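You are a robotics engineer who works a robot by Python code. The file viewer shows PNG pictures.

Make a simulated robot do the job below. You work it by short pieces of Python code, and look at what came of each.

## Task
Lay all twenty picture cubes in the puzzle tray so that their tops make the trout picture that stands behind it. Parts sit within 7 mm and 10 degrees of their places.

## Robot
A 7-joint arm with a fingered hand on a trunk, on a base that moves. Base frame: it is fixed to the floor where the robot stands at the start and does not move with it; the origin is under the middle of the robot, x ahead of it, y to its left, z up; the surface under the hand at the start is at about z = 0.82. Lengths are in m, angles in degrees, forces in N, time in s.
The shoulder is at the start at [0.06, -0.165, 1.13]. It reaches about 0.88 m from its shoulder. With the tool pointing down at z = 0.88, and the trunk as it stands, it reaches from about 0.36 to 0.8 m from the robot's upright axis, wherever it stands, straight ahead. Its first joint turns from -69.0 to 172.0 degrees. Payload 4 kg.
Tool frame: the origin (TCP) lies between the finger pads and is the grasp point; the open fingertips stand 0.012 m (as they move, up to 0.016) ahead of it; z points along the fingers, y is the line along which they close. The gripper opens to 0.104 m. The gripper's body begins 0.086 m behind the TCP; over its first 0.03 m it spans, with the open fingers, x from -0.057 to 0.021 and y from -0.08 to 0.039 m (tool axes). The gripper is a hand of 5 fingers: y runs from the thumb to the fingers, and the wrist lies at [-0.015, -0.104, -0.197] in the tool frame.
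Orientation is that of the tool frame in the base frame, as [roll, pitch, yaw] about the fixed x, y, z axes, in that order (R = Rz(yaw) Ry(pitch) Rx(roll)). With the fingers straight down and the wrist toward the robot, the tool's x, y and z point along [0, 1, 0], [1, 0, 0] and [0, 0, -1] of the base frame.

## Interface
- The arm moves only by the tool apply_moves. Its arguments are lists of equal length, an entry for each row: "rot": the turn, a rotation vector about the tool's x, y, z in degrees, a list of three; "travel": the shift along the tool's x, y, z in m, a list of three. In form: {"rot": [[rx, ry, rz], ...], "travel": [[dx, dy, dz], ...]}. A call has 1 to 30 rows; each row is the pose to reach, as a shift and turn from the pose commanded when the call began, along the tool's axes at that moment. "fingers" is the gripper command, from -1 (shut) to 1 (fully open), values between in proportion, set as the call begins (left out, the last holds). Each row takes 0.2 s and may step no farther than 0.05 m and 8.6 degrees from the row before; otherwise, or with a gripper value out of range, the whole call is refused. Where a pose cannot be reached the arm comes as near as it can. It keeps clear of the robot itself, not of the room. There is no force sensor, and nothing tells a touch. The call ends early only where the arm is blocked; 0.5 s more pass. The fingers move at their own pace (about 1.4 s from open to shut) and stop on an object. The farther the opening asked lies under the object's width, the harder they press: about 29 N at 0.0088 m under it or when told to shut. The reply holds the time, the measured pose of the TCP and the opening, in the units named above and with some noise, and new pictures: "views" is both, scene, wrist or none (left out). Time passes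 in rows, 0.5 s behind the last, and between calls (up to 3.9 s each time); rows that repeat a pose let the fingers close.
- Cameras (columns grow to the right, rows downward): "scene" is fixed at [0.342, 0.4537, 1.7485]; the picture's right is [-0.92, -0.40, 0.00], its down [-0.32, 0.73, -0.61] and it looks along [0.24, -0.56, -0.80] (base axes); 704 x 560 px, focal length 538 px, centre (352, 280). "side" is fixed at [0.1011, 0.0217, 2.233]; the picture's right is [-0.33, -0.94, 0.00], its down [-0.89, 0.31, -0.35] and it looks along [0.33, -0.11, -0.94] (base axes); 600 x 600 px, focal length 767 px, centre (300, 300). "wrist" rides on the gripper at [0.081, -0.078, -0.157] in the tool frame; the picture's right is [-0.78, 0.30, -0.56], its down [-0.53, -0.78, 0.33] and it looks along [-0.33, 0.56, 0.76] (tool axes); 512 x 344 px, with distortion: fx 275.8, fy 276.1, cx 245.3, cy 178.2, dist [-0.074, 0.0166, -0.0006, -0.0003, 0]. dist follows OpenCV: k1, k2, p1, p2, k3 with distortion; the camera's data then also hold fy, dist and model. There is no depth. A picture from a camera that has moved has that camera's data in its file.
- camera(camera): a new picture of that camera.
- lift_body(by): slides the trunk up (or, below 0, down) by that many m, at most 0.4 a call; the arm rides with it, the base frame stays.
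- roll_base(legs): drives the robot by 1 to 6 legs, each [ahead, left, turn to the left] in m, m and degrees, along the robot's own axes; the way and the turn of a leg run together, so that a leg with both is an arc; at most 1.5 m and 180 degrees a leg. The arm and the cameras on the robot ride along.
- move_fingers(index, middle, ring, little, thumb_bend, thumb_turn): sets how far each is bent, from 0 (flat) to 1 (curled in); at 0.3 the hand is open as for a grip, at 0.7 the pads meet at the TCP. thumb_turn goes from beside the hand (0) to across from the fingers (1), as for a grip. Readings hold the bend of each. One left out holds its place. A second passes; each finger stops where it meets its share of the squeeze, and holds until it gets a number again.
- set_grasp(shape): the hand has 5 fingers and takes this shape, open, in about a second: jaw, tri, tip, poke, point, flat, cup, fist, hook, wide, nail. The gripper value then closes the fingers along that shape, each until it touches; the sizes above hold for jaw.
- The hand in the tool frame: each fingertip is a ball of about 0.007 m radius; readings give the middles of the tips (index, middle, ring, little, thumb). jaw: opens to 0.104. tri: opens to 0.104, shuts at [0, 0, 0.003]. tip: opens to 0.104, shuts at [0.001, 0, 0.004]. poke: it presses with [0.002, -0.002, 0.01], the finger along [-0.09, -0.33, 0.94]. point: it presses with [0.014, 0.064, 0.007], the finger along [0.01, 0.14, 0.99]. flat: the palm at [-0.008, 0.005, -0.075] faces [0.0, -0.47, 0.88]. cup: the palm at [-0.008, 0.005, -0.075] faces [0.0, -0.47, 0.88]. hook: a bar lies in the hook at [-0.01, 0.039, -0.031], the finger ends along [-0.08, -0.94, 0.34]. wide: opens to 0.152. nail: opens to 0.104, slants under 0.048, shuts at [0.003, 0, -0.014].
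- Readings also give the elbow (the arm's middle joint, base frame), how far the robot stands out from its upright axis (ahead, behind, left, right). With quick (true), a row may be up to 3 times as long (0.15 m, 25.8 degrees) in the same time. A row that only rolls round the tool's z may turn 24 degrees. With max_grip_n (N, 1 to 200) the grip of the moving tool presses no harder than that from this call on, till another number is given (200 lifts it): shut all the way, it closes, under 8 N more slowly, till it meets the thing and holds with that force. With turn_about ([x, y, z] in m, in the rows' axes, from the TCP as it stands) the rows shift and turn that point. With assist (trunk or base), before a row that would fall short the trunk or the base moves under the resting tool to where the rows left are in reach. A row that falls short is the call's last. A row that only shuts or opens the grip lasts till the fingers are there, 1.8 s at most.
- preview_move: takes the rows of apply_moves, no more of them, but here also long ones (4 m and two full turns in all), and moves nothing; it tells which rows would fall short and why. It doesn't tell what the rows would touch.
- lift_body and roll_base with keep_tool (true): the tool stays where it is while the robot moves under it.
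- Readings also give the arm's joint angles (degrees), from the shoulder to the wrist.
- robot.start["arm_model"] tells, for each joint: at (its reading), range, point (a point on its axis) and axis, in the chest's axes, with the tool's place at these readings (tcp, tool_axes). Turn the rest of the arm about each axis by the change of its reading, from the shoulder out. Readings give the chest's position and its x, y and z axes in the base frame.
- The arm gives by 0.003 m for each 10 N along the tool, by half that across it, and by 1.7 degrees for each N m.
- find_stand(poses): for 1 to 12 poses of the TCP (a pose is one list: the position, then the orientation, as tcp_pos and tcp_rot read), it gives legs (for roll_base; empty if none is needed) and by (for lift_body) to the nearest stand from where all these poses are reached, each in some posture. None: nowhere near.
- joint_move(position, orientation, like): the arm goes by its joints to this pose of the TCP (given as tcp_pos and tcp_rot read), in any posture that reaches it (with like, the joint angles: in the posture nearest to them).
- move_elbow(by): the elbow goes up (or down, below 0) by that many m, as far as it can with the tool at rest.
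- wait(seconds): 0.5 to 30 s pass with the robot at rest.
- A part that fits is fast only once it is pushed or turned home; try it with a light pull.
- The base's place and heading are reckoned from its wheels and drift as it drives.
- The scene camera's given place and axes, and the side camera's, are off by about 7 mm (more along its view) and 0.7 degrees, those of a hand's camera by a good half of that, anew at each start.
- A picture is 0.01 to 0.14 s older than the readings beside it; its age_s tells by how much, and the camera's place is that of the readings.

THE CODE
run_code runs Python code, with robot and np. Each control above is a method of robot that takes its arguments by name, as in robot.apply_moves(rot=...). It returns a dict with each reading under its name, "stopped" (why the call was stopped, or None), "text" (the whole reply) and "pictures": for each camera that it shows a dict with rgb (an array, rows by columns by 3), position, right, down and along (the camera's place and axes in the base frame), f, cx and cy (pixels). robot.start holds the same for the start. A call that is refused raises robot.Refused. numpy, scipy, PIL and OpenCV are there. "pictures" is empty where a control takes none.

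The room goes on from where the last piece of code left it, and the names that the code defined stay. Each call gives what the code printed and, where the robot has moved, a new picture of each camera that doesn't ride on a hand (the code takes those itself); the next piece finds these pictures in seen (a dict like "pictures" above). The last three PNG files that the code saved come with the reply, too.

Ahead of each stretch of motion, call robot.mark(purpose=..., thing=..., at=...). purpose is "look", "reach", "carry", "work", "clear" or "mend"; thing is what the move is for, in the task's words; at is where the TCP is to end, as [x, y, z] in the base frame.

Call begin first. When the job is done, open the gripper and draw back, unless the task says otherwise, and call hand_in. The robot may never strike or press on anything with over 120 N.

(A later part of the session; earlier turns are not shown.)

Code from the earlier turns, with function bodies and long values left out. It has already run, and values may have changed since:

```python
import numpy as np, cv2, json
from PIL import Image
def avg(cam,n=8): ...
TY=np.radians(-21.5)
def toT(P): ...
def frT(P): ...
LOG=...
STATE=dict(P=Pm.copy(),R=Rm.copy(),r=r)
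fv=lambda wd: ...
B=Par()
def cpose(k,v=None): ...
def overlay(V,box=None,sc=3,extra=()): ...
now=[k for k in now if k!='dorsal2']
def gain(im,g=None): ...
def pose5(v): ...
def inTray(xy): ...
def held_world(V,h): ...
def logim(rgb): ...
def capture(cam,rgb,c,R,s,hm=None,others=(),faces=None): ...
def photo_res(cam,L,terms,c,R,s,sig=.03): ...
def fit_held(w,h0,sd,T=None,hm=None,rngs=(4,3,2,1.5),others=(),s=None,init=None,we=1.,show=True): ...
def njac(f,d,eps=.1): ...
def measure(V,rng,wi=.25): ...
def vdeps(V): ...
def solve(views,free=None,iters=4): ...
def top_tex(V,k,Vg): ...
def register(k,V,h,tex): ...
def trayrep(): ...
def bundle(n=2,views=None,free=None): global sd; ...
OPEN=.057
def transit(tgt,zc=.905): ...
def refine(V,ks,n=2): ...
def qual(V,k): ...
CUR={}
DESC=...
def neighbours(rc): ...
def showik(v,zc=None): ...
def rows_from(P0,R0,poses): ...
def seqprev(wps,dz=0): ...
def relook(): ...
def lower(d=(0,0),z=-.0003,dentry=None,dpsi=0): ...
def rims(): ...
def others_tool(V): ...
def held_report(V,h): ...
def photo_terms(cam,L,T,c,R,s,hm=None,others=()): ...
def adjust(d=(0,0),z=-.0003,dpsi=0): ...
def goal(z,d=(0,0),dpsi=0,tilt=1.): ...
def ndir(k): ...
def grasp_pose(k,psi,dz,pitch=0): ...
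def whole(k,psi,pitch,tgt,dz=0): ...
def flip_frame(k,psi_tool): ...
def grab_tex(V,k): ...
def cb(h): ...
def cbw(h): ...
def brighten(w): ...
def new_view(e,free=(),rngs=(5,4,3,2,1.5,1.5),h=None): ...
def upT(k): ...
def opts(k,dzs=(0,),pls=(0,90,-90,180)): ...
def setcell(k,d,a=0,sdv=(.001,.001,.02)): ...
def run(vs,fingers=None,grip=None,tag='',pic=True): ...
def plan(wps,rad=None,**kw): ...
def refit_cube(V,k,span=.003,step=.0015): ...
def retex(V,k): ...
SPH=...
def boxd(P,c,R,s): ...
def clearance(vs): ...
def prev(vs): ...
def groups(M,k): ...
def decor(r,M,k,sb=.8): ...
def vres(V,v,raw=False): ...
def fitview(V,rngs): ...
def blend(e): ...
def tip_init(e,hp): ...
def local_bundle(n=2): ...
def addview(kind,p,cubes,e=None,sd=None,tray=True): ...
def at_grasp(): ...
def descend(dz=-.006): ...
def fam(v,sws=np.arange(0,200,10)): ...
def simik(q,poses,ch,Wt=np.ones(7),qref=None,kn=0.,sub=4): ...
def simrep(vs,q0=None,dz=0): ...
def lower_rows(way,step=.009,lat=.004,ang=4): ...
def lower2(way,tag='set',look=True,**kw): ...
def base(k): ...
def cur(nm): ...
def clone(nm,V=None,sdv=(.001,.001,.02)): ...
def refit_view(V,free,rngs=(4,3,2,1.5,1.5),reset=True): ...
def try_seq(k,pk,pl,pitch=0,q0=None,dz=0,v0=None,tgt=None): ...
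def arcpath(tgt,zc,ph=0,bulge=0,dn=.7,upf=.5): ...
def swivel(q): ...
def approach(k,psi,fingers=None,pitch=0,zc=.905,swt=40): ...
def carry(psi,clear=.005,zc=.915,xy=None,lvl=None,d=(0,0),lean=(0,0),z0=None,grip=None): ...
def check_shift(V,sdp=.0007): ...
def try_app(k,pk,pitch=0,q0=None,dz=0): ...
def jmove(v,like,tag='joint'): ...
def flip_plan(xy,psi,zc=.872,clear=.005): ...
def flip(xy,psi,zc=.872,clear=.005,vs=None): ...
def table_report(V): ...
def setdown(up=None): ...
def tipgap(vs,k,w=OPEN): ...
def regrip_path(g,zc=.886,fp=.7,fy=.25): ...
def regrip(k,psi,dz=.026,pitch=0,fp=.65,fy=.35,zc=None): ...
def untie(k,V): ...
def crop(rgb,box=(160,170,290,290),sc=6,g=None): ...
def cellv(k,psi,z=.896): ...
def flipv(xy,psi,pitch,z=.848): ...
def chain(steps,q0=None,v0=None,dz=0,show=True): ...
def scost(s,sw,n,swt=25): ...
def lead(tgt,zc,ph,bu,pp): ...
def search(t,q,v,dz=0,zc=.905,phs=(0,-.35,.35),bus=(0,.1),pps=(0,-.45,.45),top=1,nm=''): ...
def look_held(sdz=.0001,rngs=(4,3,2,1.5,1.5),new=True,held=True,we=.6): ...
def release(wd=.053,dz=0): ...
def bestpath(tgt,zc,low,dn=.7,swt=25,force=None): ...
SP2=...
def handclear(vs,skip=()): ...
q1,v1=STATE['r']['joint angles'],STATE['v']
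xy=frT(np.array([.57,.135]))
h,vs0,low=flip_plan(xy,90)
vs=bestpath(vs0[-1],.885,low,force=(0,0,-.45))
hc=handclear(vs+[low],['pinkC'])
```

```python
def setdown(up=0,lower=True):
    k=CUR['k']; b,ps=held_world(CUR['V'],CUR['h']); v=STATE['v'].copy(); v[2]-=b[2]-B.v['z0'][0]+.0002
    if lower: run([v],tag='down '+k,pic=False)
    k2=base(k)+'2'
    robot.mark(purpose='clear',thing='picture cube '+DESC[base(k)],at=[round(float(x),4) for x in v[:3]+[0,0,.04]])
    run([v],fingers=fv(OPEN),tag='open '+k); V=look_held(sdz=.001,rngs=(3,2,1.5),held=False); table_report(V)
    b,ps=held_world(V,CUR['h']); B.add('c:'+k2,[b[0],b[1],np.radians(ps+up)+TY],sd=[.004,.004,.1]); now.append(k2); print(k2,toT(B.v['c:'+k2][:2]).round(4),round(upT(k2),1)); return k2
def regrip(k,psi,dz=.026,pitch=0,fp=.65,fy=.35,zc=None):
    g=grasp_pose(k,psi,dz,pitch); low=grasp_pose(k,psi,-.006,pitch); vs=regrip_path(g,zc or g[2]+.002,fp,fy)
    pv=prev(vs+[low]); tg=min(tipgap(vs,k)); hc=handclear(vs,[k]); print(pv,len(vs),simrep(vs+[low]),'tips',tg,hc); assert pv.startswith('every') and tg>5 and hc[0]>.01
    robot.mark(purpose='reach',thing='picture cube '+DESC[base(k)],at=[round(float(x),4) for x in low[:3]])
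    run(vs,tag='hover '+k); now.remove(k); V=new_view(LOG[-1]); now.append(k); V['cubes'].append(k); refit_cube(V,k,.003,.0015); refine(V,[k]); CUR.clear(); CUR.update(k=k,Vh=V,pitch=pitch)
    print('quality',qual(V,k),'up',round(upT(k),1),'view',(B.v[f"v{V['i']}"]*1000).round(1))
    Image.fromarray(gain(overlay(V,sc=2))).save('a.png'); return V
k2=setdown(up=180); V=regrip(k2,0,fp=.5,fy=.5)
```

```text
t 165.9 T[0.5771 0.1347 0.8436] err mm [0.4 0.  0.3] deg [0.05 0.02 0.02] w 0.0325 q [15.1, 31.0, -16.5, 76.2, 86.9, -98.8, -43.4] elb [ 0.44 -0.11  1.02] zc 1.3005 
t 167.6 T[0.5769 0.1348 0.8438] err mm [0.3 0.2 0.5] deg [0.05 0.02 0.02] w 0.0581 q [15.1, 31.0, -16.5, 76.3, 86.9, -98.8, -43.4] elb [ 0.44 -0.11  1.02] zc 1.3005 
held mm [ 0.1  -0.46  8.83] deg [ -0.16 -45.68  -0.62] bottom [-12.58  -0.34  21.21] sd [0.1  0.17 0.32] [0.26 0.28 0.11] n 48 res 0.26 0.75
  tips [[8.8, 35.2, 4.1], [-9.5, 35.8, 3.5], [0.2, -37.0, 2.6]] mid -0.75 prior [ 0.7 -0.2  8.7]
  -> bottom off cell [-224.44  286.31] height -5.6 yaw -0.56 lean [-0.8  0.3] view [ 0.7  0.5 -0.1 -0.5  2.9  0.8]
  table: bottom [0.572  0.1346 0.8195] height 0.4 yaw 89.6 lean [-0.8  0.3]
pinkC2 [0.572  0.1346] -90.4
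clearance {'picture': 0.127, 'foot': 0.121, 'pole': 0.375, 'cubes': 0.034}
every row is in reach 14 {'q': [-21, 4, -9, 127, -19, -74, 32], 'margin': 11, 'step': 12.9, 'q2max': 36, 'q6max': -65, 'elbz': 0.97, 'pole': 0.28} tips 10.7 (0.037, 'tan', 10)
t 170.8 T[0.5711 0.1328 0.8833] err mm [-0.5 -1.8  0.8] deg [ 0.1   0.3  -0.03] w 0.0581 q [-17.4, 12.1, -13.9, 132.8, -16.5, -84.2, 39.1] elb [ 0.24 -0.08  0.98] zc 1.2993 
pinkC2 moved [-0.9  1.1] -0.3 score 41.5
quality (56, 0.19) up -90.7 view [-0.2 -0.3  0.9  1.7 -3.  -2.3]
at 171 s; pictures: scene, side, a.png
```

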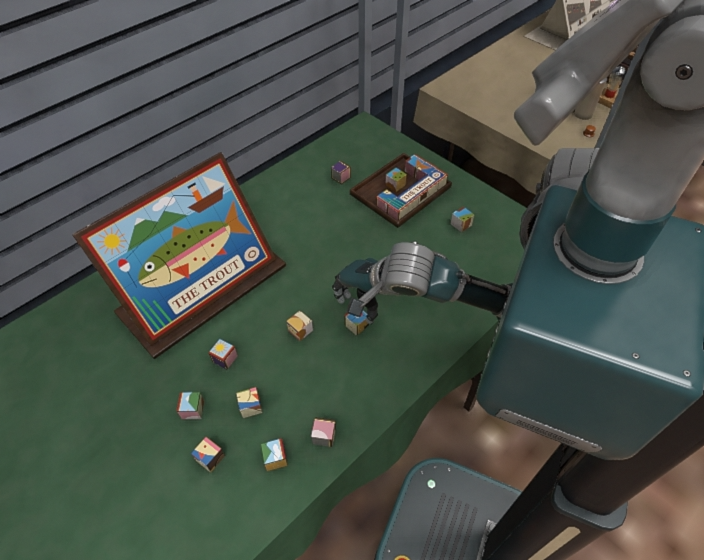

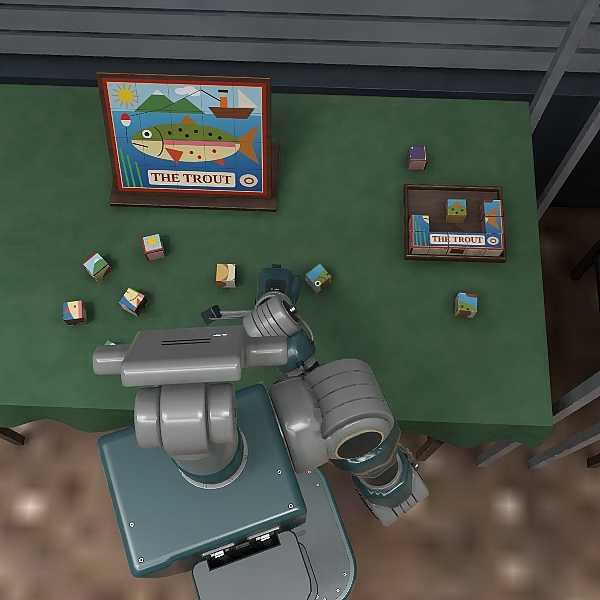

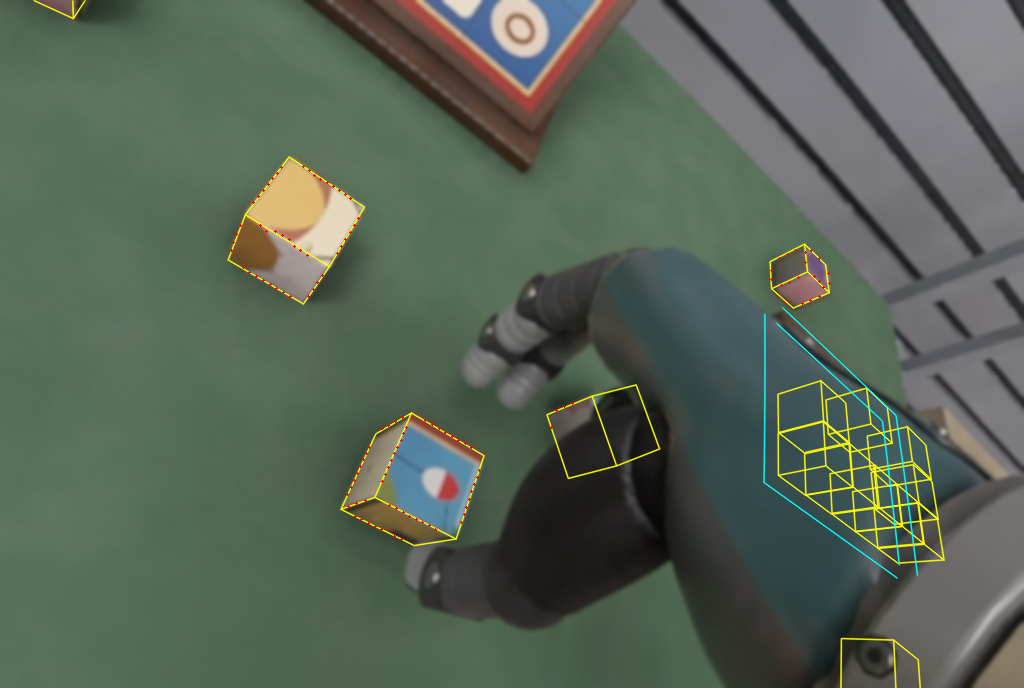

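```python
descend(-.006)
V=carry(90,d=(1.0,-.5),zc=.905); local_bundle(1); V=look_held(new=False)
```

```text
t 171.8 T[0.5697 0.134  0.8482] err mm [-0.5 -1.1  0.3] deg [ 0.    0.4  -0.05] w 0.0581 q [-19.4, 11.7, -14.1, 127.5, -18.1, -77.5, 41.6] elb [ 0.23 -0.08  0.98] zc 1.2995 
in tool [ 0.4  0.7 11.1] [ 0.  -0.3 -1.4] (55, 0.21) {'+z': 623, '+y': 542, '-x': 524}
path (0, 0.08, 0) 14 rows {'q': [35, 49, -11, 33, 83, -89, -108], 'margin': 9, 'step': 14.8, 'q2max': 54, 'q6max': -62, 'elbz': 0.98, 'pole': 0.22} swivel 51 every row is in reach
t 176.6 T[ 0.7994 -0.1527  0.8946] err mm [0.4 0.2 1.4] deg [-0.1  -0.2   0.23] w 0.0334 q [29.5, 53.5, -8.3, 46.5, 86.5, -90.6, -98.7] elb [ 0.5  -0.19  1.13] zc 1.3002 
held mm [ 0.92 -1.62 11.1 ] deg [ 1.12  0.37 -0.97] bottom [ 1.03 -1.96 28.81] sd [0.07 0.07 0.09] [0.16 0.16 0.13] n 45 res 0.28 0.32
  tips [[8.8, 22.8, 3.9], [-8.5, 23.4, 4.5], [-0.5, -25.4, 2.7]] mid -1.15 prior [ 0.4 -1.3 11.1]
  -> bottom off cell [ 1.37 -3.11] height 39.8 yaw -0.06 lean [0.3 1.1] view [ 0.3  0.5  0.4 -0.3 -0.8  1.2]
       .        |       .        |       .        |       .        |       .        
       .        |       .        | +0.0 -0.5 +0.3d|       .        | +0.3 +0.9 -1.2d
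 -0.7 +0.8 +0.4d|       .        |       .        |       .        | -0.5 +0.3 +0.4d
 -0.4 +1.0 +0.1d| +0.1 +1.3 -0.0d| +0.3 +0.4 -0.2d| +0.3 +1.2 +0.1d| +0.2 +1.4 +0.4d
held mm [ 0.93 -1.62 11.09] deg [ 1.12  0.37 -0.97] bottom [ 1.04 -1.97 28.81] sd [0.07 0.07 0.09] [0.16 0.16 0.13] n 45 res 0.28 0.32
  tips [[8.8, 22.8, 3.9], [-8.5, 23.4, 4.5], [-0.5, -25.4, 2.7]] mid -1.15 prior [ 0.4 -1.3 11.1]
  -> bottom off cell [ 1.3 -3.1] height 39.8 yaw -0.05 lean [0.3 1. ] view [ 0.2  0.6  0.4 -0.1 -0.7  1. ]
at 177 s; pictures: scene, side, a.png
```

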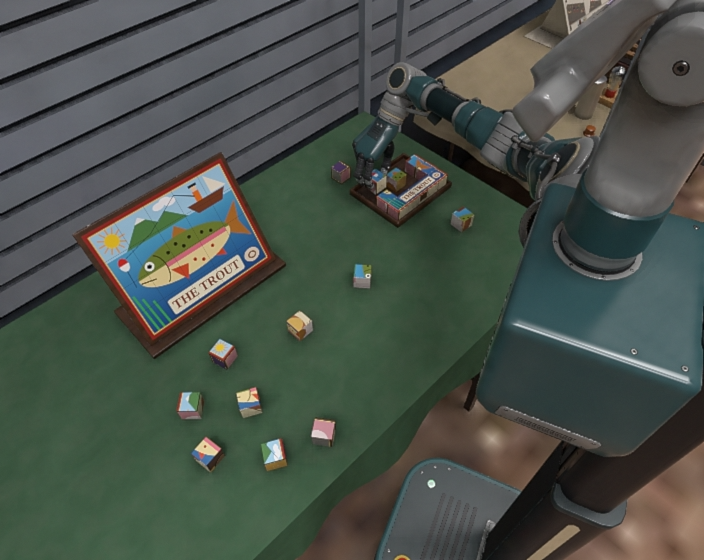

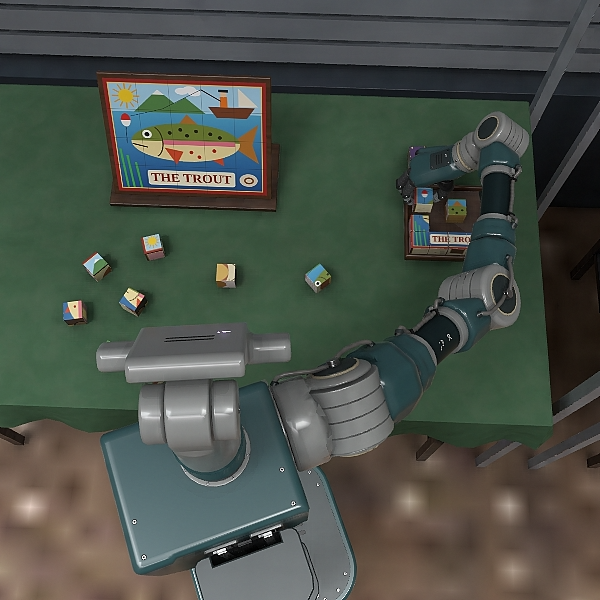

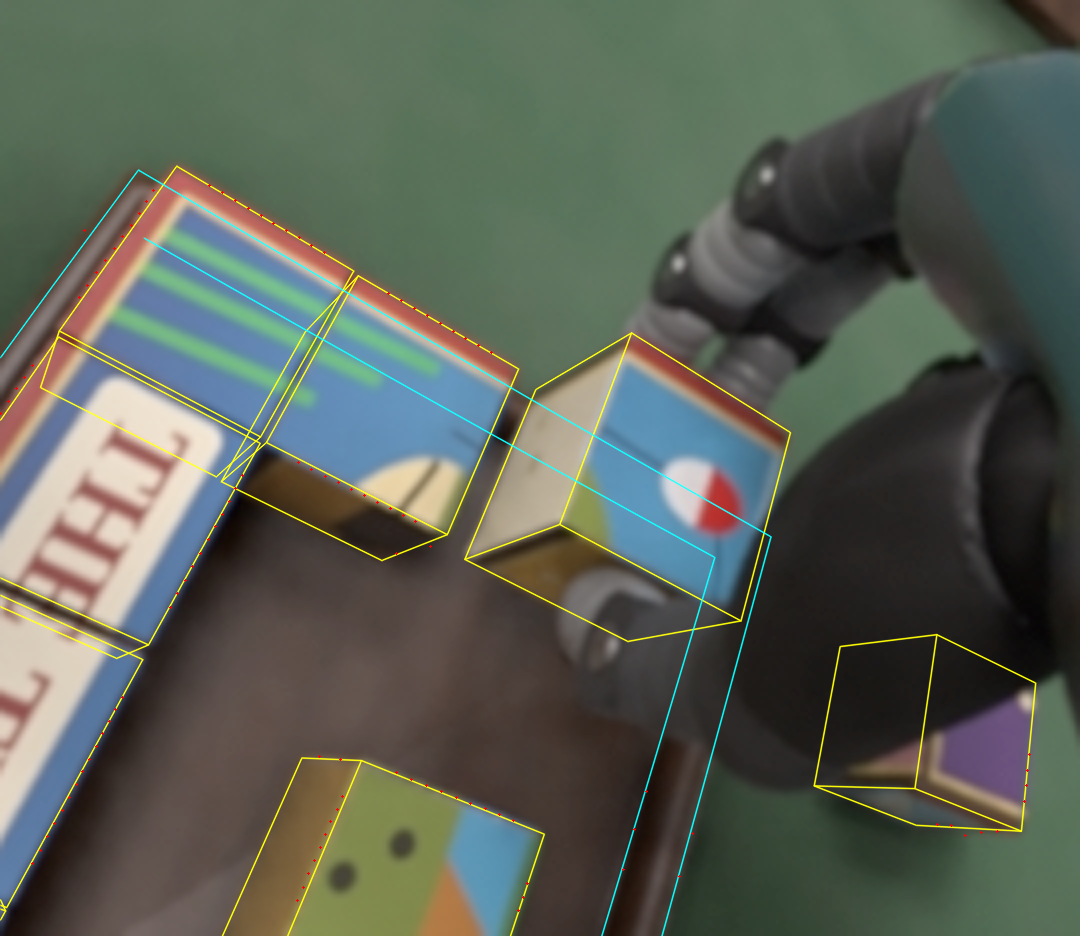

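```python
V=lower2([(31,.3,-1.2),(14,-.3,-.5),(8,-.5,-.2),(2,-.7,.7),(-.4,-.7,.7)],look=False,step=.007); V=look_held(sdz=.0002,rngs=(3,2,1.5)); check_shift(V)
```

```text
8 rows {'q': [32, 50, -10, 36, 85, -88, -107], 'margin': 24, 'step': 3.1, 'q2max': 53, 'q6max': -88, 'elbz': 1.12, 'pole': 0.27}
t 178.5 T[ 0.7971 -0.1494  0.8547] err mm [0.3 0.1 1.7] deg [ 0.25  0.16 -0.12] w 0.0334 q [31.4, 50.2, -9.5, 38.6, 85.0, -88.6, -105.1] elb [ 0.51 -0.18  1.12] zc 1.3003 
held mm [ 0.89 -1.61 11.05] deg [ 1.06  0.13 -0.84] bottom [ 0.93 -1.94 28.77] sd [0.12 0.11 0.17] [0.19 0.23 0.16] n 30 res 0.27 0.47
  tips [[8.8, 22.8, 3.9], [-8.5, 23.4, 4.5], [-0.5, -25.4, 2.7]] mid -1.15 prior [ 0.4 -1.3 11.1]
  -> bottom off cell [-1.06  0.28] height 1.5 yaw 0.29 lean [0.1 0.2] view [ 0.4 -0.3 -1.2  0.5  0.   1.5]
shifts {'dorsal@': [-0.0, -0.1, -0.5], 'THE2@': [-0.0, -0.2, 0.0], 'reed@': [-0.1, -0.3, -0.0], 'TR@': [-0.0, -0.1, 0.1], 'mouth@': [-0.0, -0.2, 0.1]} view [ 0.1 -0.3 -1.1 -0.2  0.6 -0.1]
at 178 s; pictures: scene, side, a.png
```

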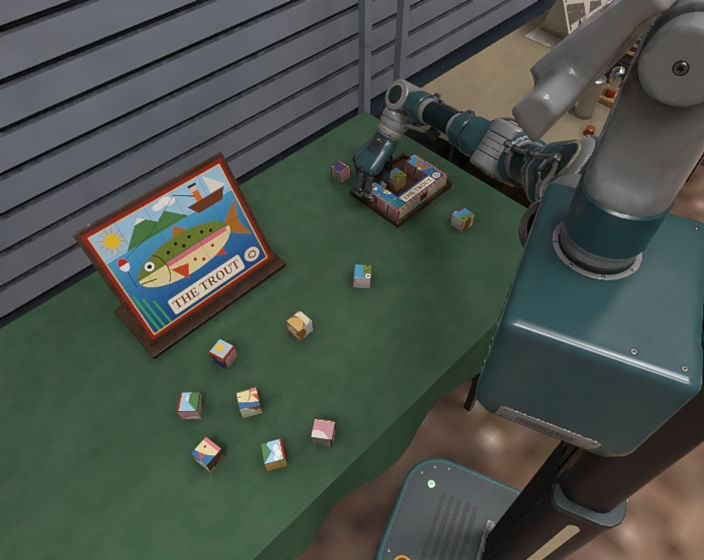

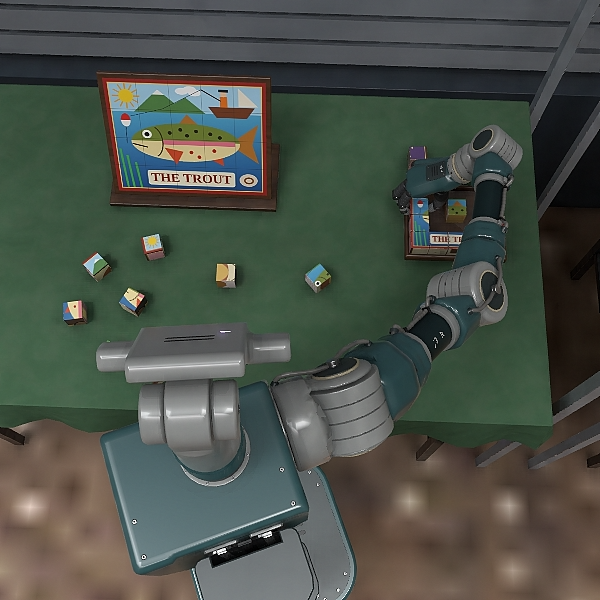

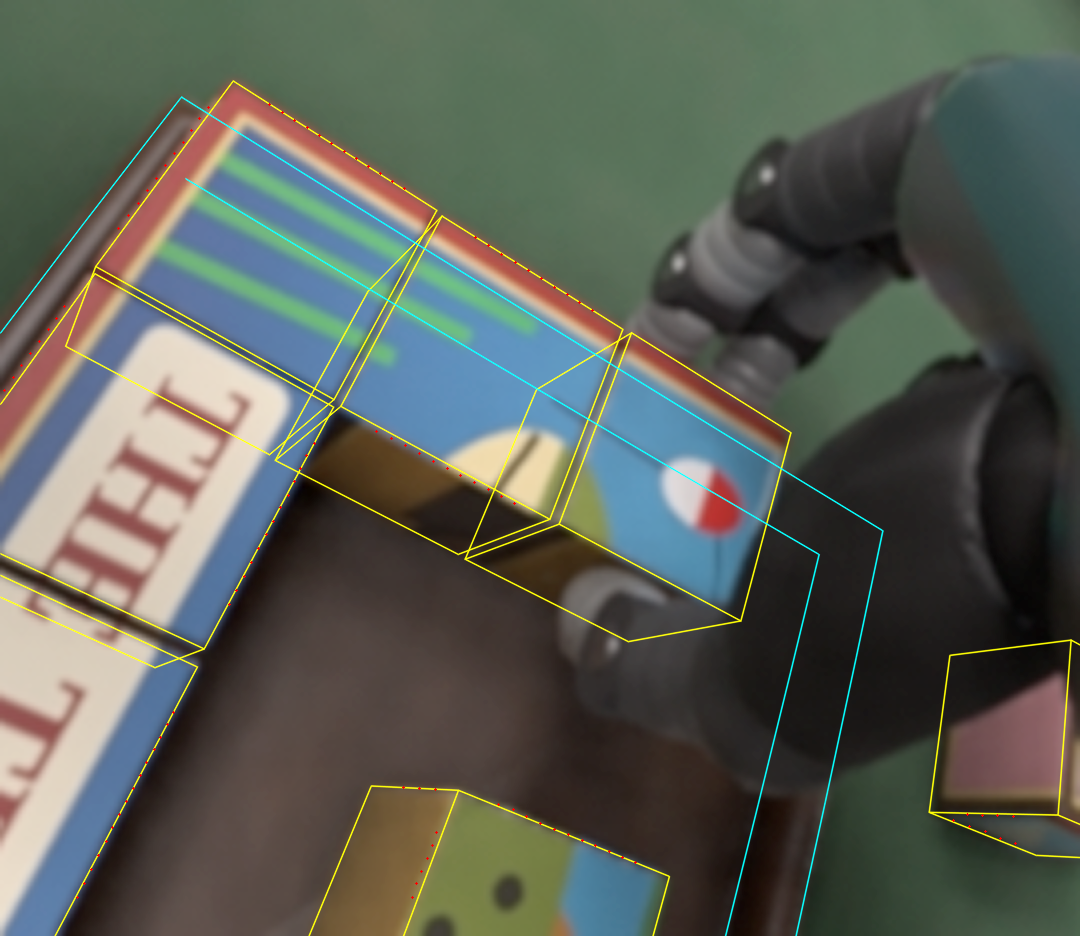

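```python
V=release(.052,-.0008)
w=avg('wrist',16)[0]; Image.fromarray(crop(w['rgb'],(60,110,300,344),6,1.25)).save('b.png')
```

```text
t 180.2 T[ 0.798  -0.1497  0.8523] err mm [ 1.2 -0.1  0.1] deg [ 0.25  0.16 -0.12] w 0.0515 q [31.7, 50.0, -9.7, 38.0, 84.8, -88.4, -105.4] elb [ 0.51 -0.18  1.12] zc 1.3002 
held mm [ 1.29 -1.82  8.54] deg [ 0.84  0.12 -0.69] bottom [ 1.32 -2.08 26.26] sd [0.2  0.19 0.29] [0.22 0.26 0.18] n 32 res 0.26 0.44
  tips [[8.9, 32.5, 4.0], [-9.6, 33.0, 4.3], [0.1, -34.4, 3.0]] mid -0.82 prior [ 0.4 -1.3 11.1]
  -> bottom off cell [-1.08  0.23] height 1.1 yaw 0.11 lean [0.1 0. ] view [-0.   0.5 -0.6 -0.5  0.2  1.9]
       .        |       .        |       .        |       .        |       .        
 -0.1 +0.8 +0.0d|       .        | +0.0 -0.5 +0.3d|       .        | +0.3 +0.9 -1.2d
 -0.7 +0.8 +0.4d|       .        |       .        |       .        | -0.5 +0.3 +0.4d
 -0.4 +1.0 +0.1d| +0.1 +1.3 -0.0d| +0.3 +0.4 -0.2d| +0.3 +1.2 +0.1d| +0.2 +1.4 +0.4d
at 180 s; pictures: scene, side, a.png, b.png
```

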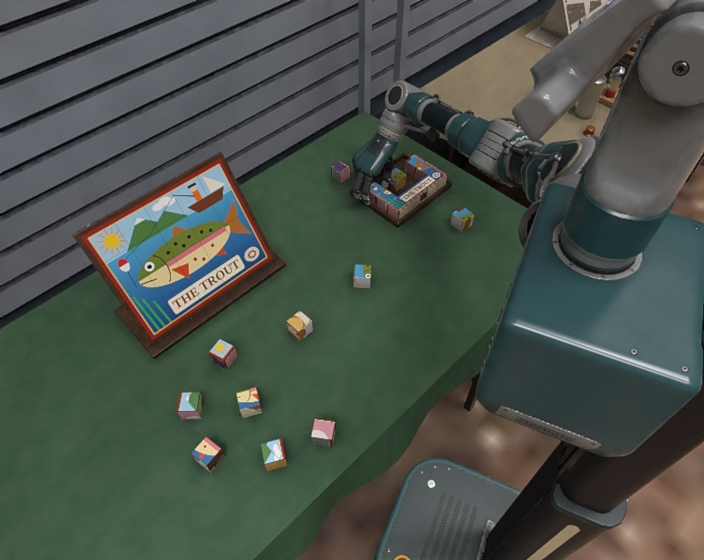

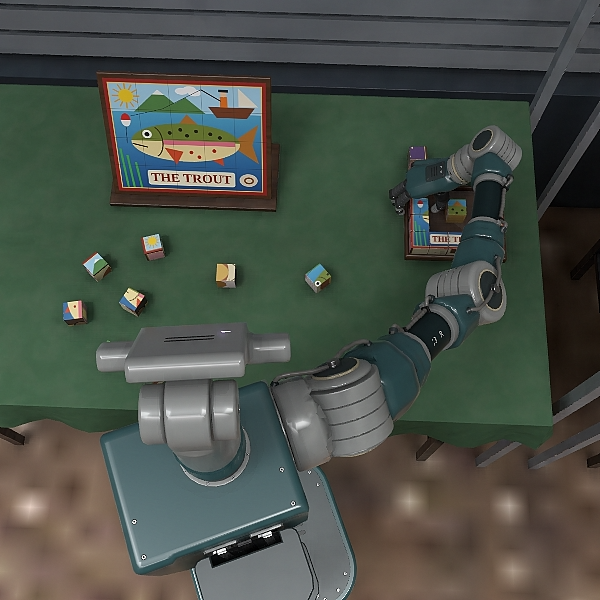

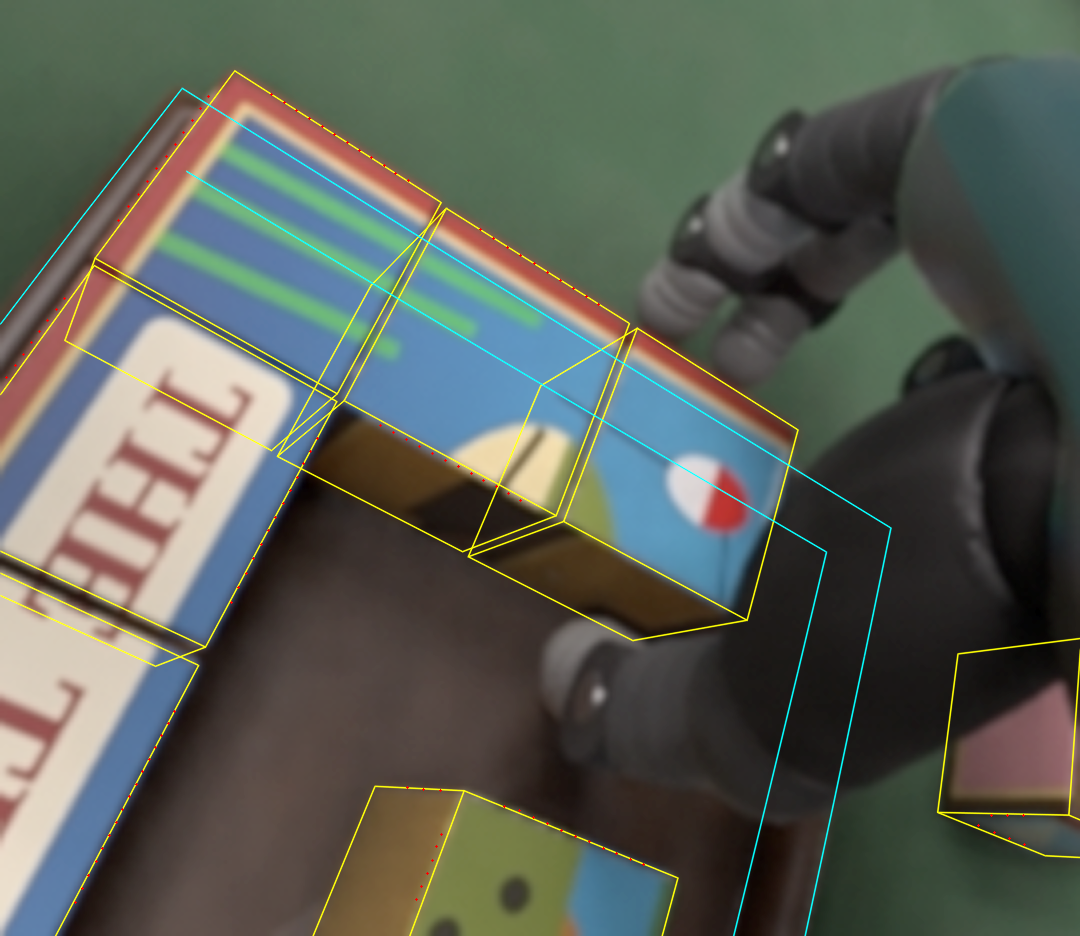

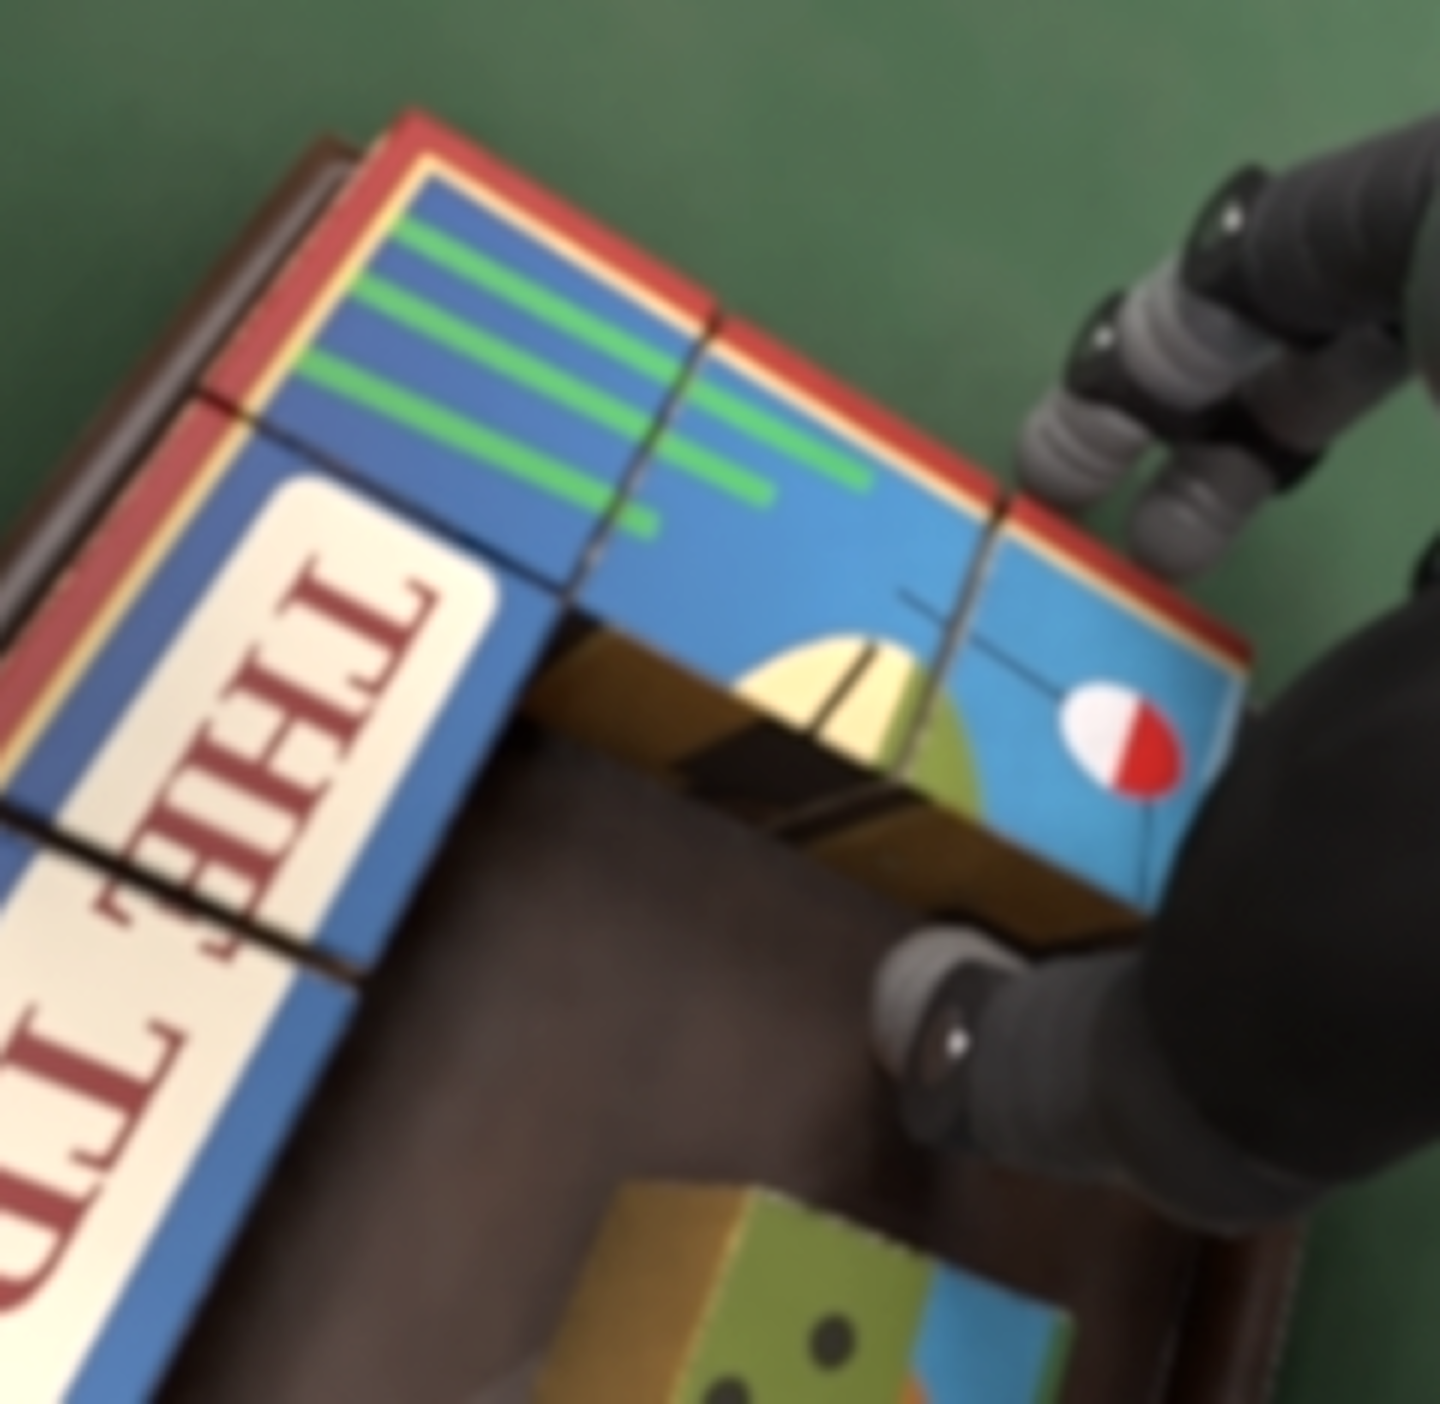

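```python
V=approach('cloud',150,fingers=fv(OPEN),swt=25)
```

```text
clearance {'picture': 0.138, 'foot': 0.117, 'pole': 0.314, 'cubes': 0.034}
path (0, 0, 0) 17 rows {'q': [33, 2, -53, 79, 63, -89, -75], 'margin': 21, 'step': 13.2, 'q2max': 54, 'q6max': -89, 'elbz': 1.02, 'pole': 0.24} swivel 31 every row is in reach
t 184.7 T[0.4748 0.4295 0.8855] err mm [-0.9 -0.2 -1. ] deg [0.2  0.   0.14] w 0.0563 q [36.4, 4.2, -54.8, 84.4, 67.0, -90.1, -69.4] elb [0.49 0.09 1.04] zc 1.3003 
cube moved by [-0.5  0.8 -0.6] quality (56, 0.29) view [ 0.3 -0.9  1.3  0.8  0.6  3.9]
at 185 s; pictures: scene, side, a.png
```

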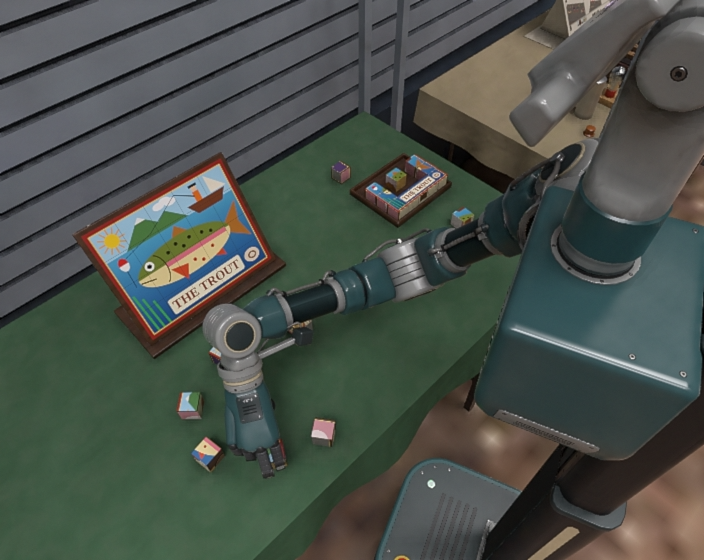

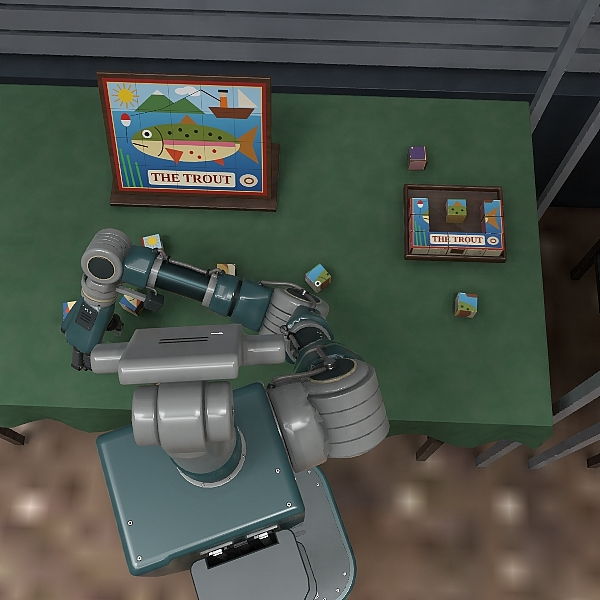

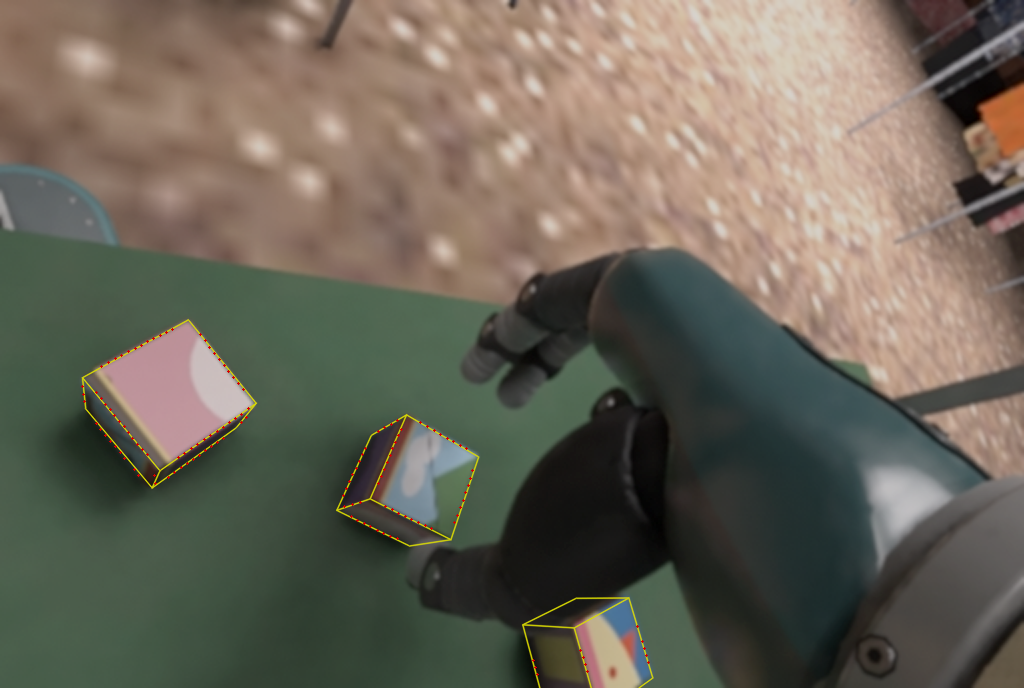

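```python
descend(-.006)
V=carry(-90,d=(1.0,0.0),zc=.91); local_bundle(1); V=look_held(new=False)
```

```text
t 185.7 T[0.4769 0.4272 0.8493] err mm [ 0.2 -0.9  0.3] deg [ 0.2  -0.   -0.14] w 0.0563 q [34.7, 4.2, -55.8, 79.7, 65.9, -86.7, -73.9] elb [0.48 0.08 1.03] zc 1.3003 
in tool [-0.9  1.5 11.7] [-0.1 -0.1 -0.8] (52, 0.18) {'+z': 605, '+y': 541, '-x': 512}
clearance {'picture': 0.137, 'foot': 0.12, 'pole': 0.389, 'cubes': 0.034}
path (0, 0, 0) 29 rows {'q': [31, 28, 18, 54, -24, -88, 82], 'margin': 19, 'step': 9.6, 'q2max': 36, 'q6max': -71, 'elbz': 1.0, 'pole': 0.28} swivel 14 every row is in reach
quick rows
t 193.3 T[ 0.837  -0.2241  0.8941] err mm [0.4 0.9 0.4] deg [-0.1  -0.2  -0.07] w 0.0326 q [30.9, 27.1, 19.5, 62.3, -25.4, -94.2, 77.8] elb [ 0.5  -0.07  1.05] zc 1.3002 
held mm [-0.19 -0.28 11.78] deg [ 0.43 -0.03  0.71] bottom [-0.2  -0.41 29.5 ] sd [0.1  0.12 0.16] [0.3  0.17 0.14] n 43 res 0.53 0.73
  tips [[9.3, 24.3, 4.0], [-8.5, 23.6, 3.7], [0.2, -23.1, 2.9]] mid 0.42 prior [-0.9  0.2 11.7]
  -> bottom off cell [ 2.5  -0.19] height 38.3 yaw -1.26 lean [ 0.1 -0.3] view [-0.5 -0.1  1.3  0.2 -0.3  0.9]
       .        |       .        |       .        |       .        |       .        
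 -0.1 +0.8 +0.0d|       .        | +0.0 -0.5 +0.3d|       .        | +0.3 +0.9 -1.3d
 -0.6 +0.8 +0.3d|       .        |       .        |       .        | -0.5 +0.3 +0.4d
 -0.4 +1.0 +0.1d| +0.1 +1.3 +0.0d| +0.3 +0.5 -0.2d| +0.3 +1.2 +0.1d| +0.2 +1.4 +0.4d
held mm [-0.18 -0.29 11.76] deg [ 0.43 -0.03  0.72] bottom [-0.19 -0.43 29.48] sd [0.1  0.11 0.14] [0.3  0.17 0.14] n 44 res 0.58 0.73
  tips [[9.3, 24.3, 4.0], [-8.5, 23.6, 3.7], [0.2, -23.1, 2.9]] mid 0.42 prior [-0.9  0.2 11.7]
  -> bottom off cell [ 2.52 -0.18] height 38.3 yaw -1.26 lean [ 0.1 -0.3] view [-0.5 -0.1  1.3  0.2 -0.4  0.9]
at 193 s; pictures: scene, side, a.png
```

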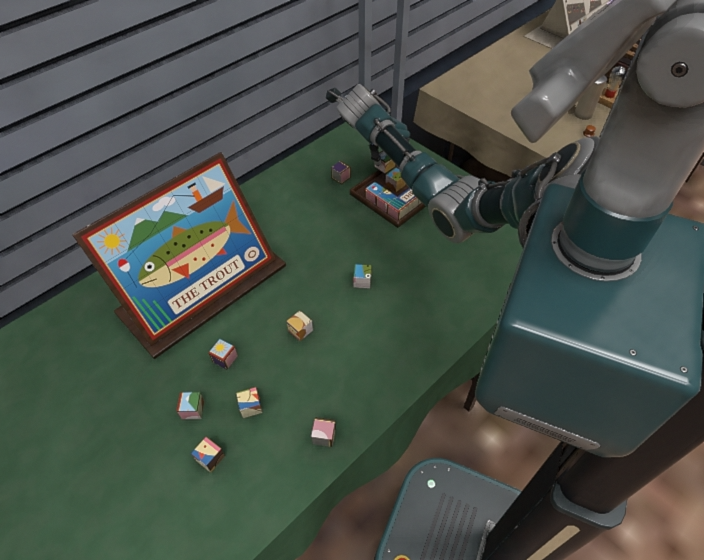

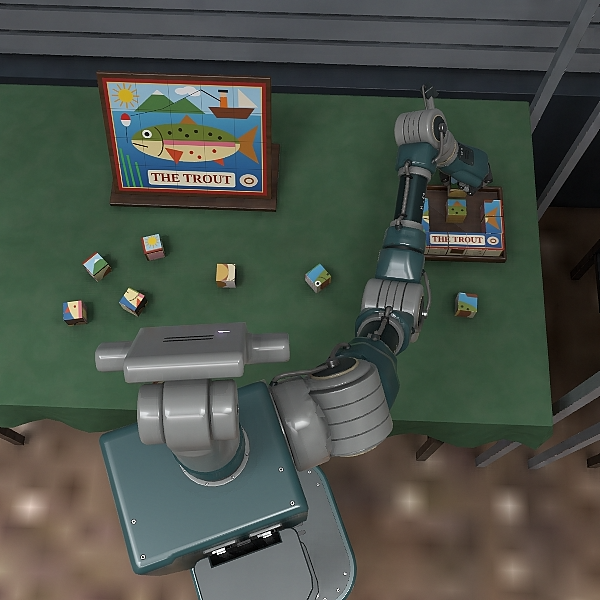

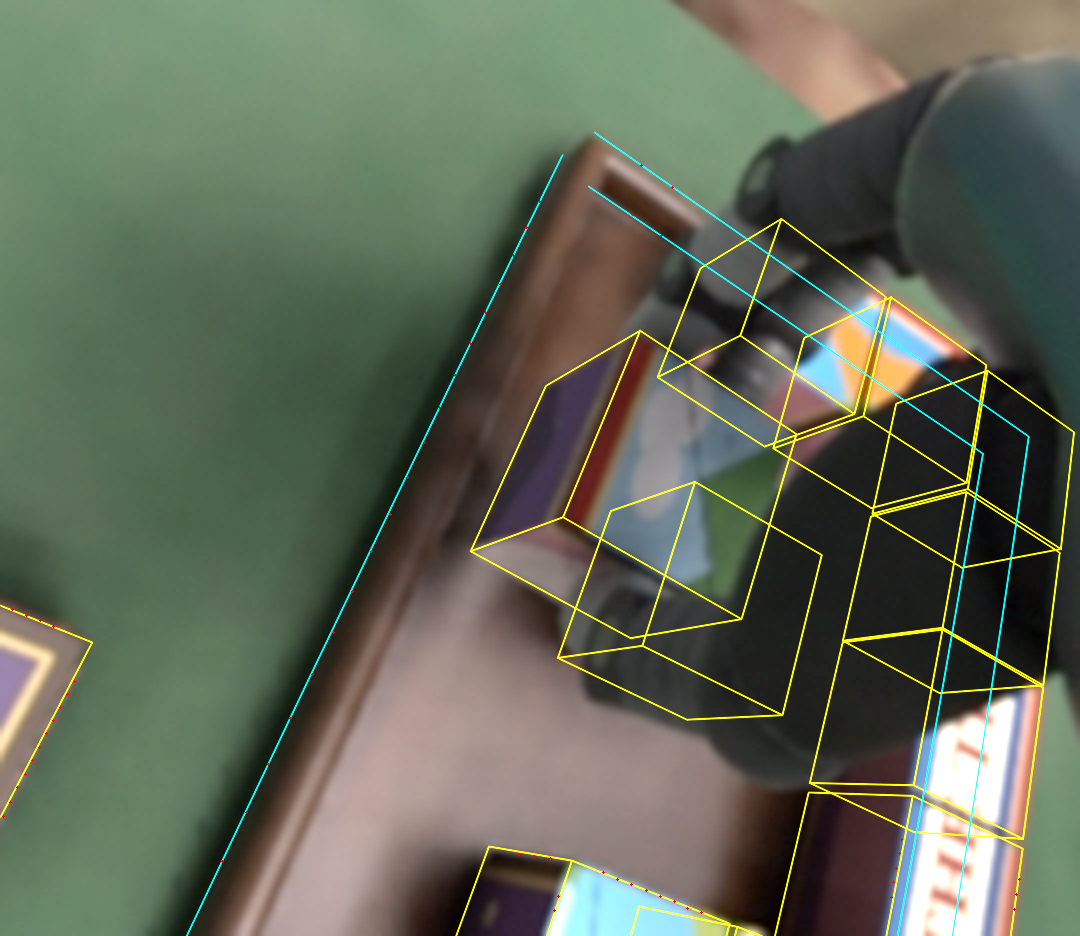

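```python
V=lower2([(31,1.2,0),(22,-.4,0),(14,-1.2,0),(8,-1.2,0),(2,-.5,0),(-.3,-.4,0)],look=False,step=.007); V=look_held(sdz=.0002,rngs=(3,2,1.5)); check_shift(V)
```

```text
9 rows {'q': [30, 26, 20, 56, -25, -88, 80], 'margin': 22, 'step': 1.8, 'q2max': 27, 'q6max': -88, 'elbz': 1.05, 'pole': 0.38}
t 195.4 T[ 0.8332 -0.2252  0.8551] err mm [-0.4 -0.5  0. ] deg [ 0.02 -0.06 -0.11] w 0.0326 q [29.5, 26.1, 19.4, 58.0, -25.5, -88.7, 80.2] elb [ 0.5  -0.07  1.05] zc 1.3002 
held mm [-0.07 -0.18 11.77] deg [ 0.32 -1.13  2.26] bottom [-0.42 -0.29 29.49] sd [0.15 0.12 0.19] [0.31 0.27 0.14] n 33 res 0.45 0.75
  tips [[9.3, 24.3, 4.0], [-8.5, 23.6, 3.7], [0.9, -23.9, 3.2]] mid 0.02 prior [-0.9 -0.2 11.7]
  -> bottom off cell [-0.21  0.56] height 0.2 yaw -1.7 lean [ 1.1 -0. ] view [-1.1  0.1 -0.  -0.3 -0.4  1.5]
shifts {'pinkC2@': [-0.1, -0.1, 0.3]} view [-1.   0.1 -0.  -0.2 -0.4  1.3]
at 195 s; pictures: scene, side, a.png
```

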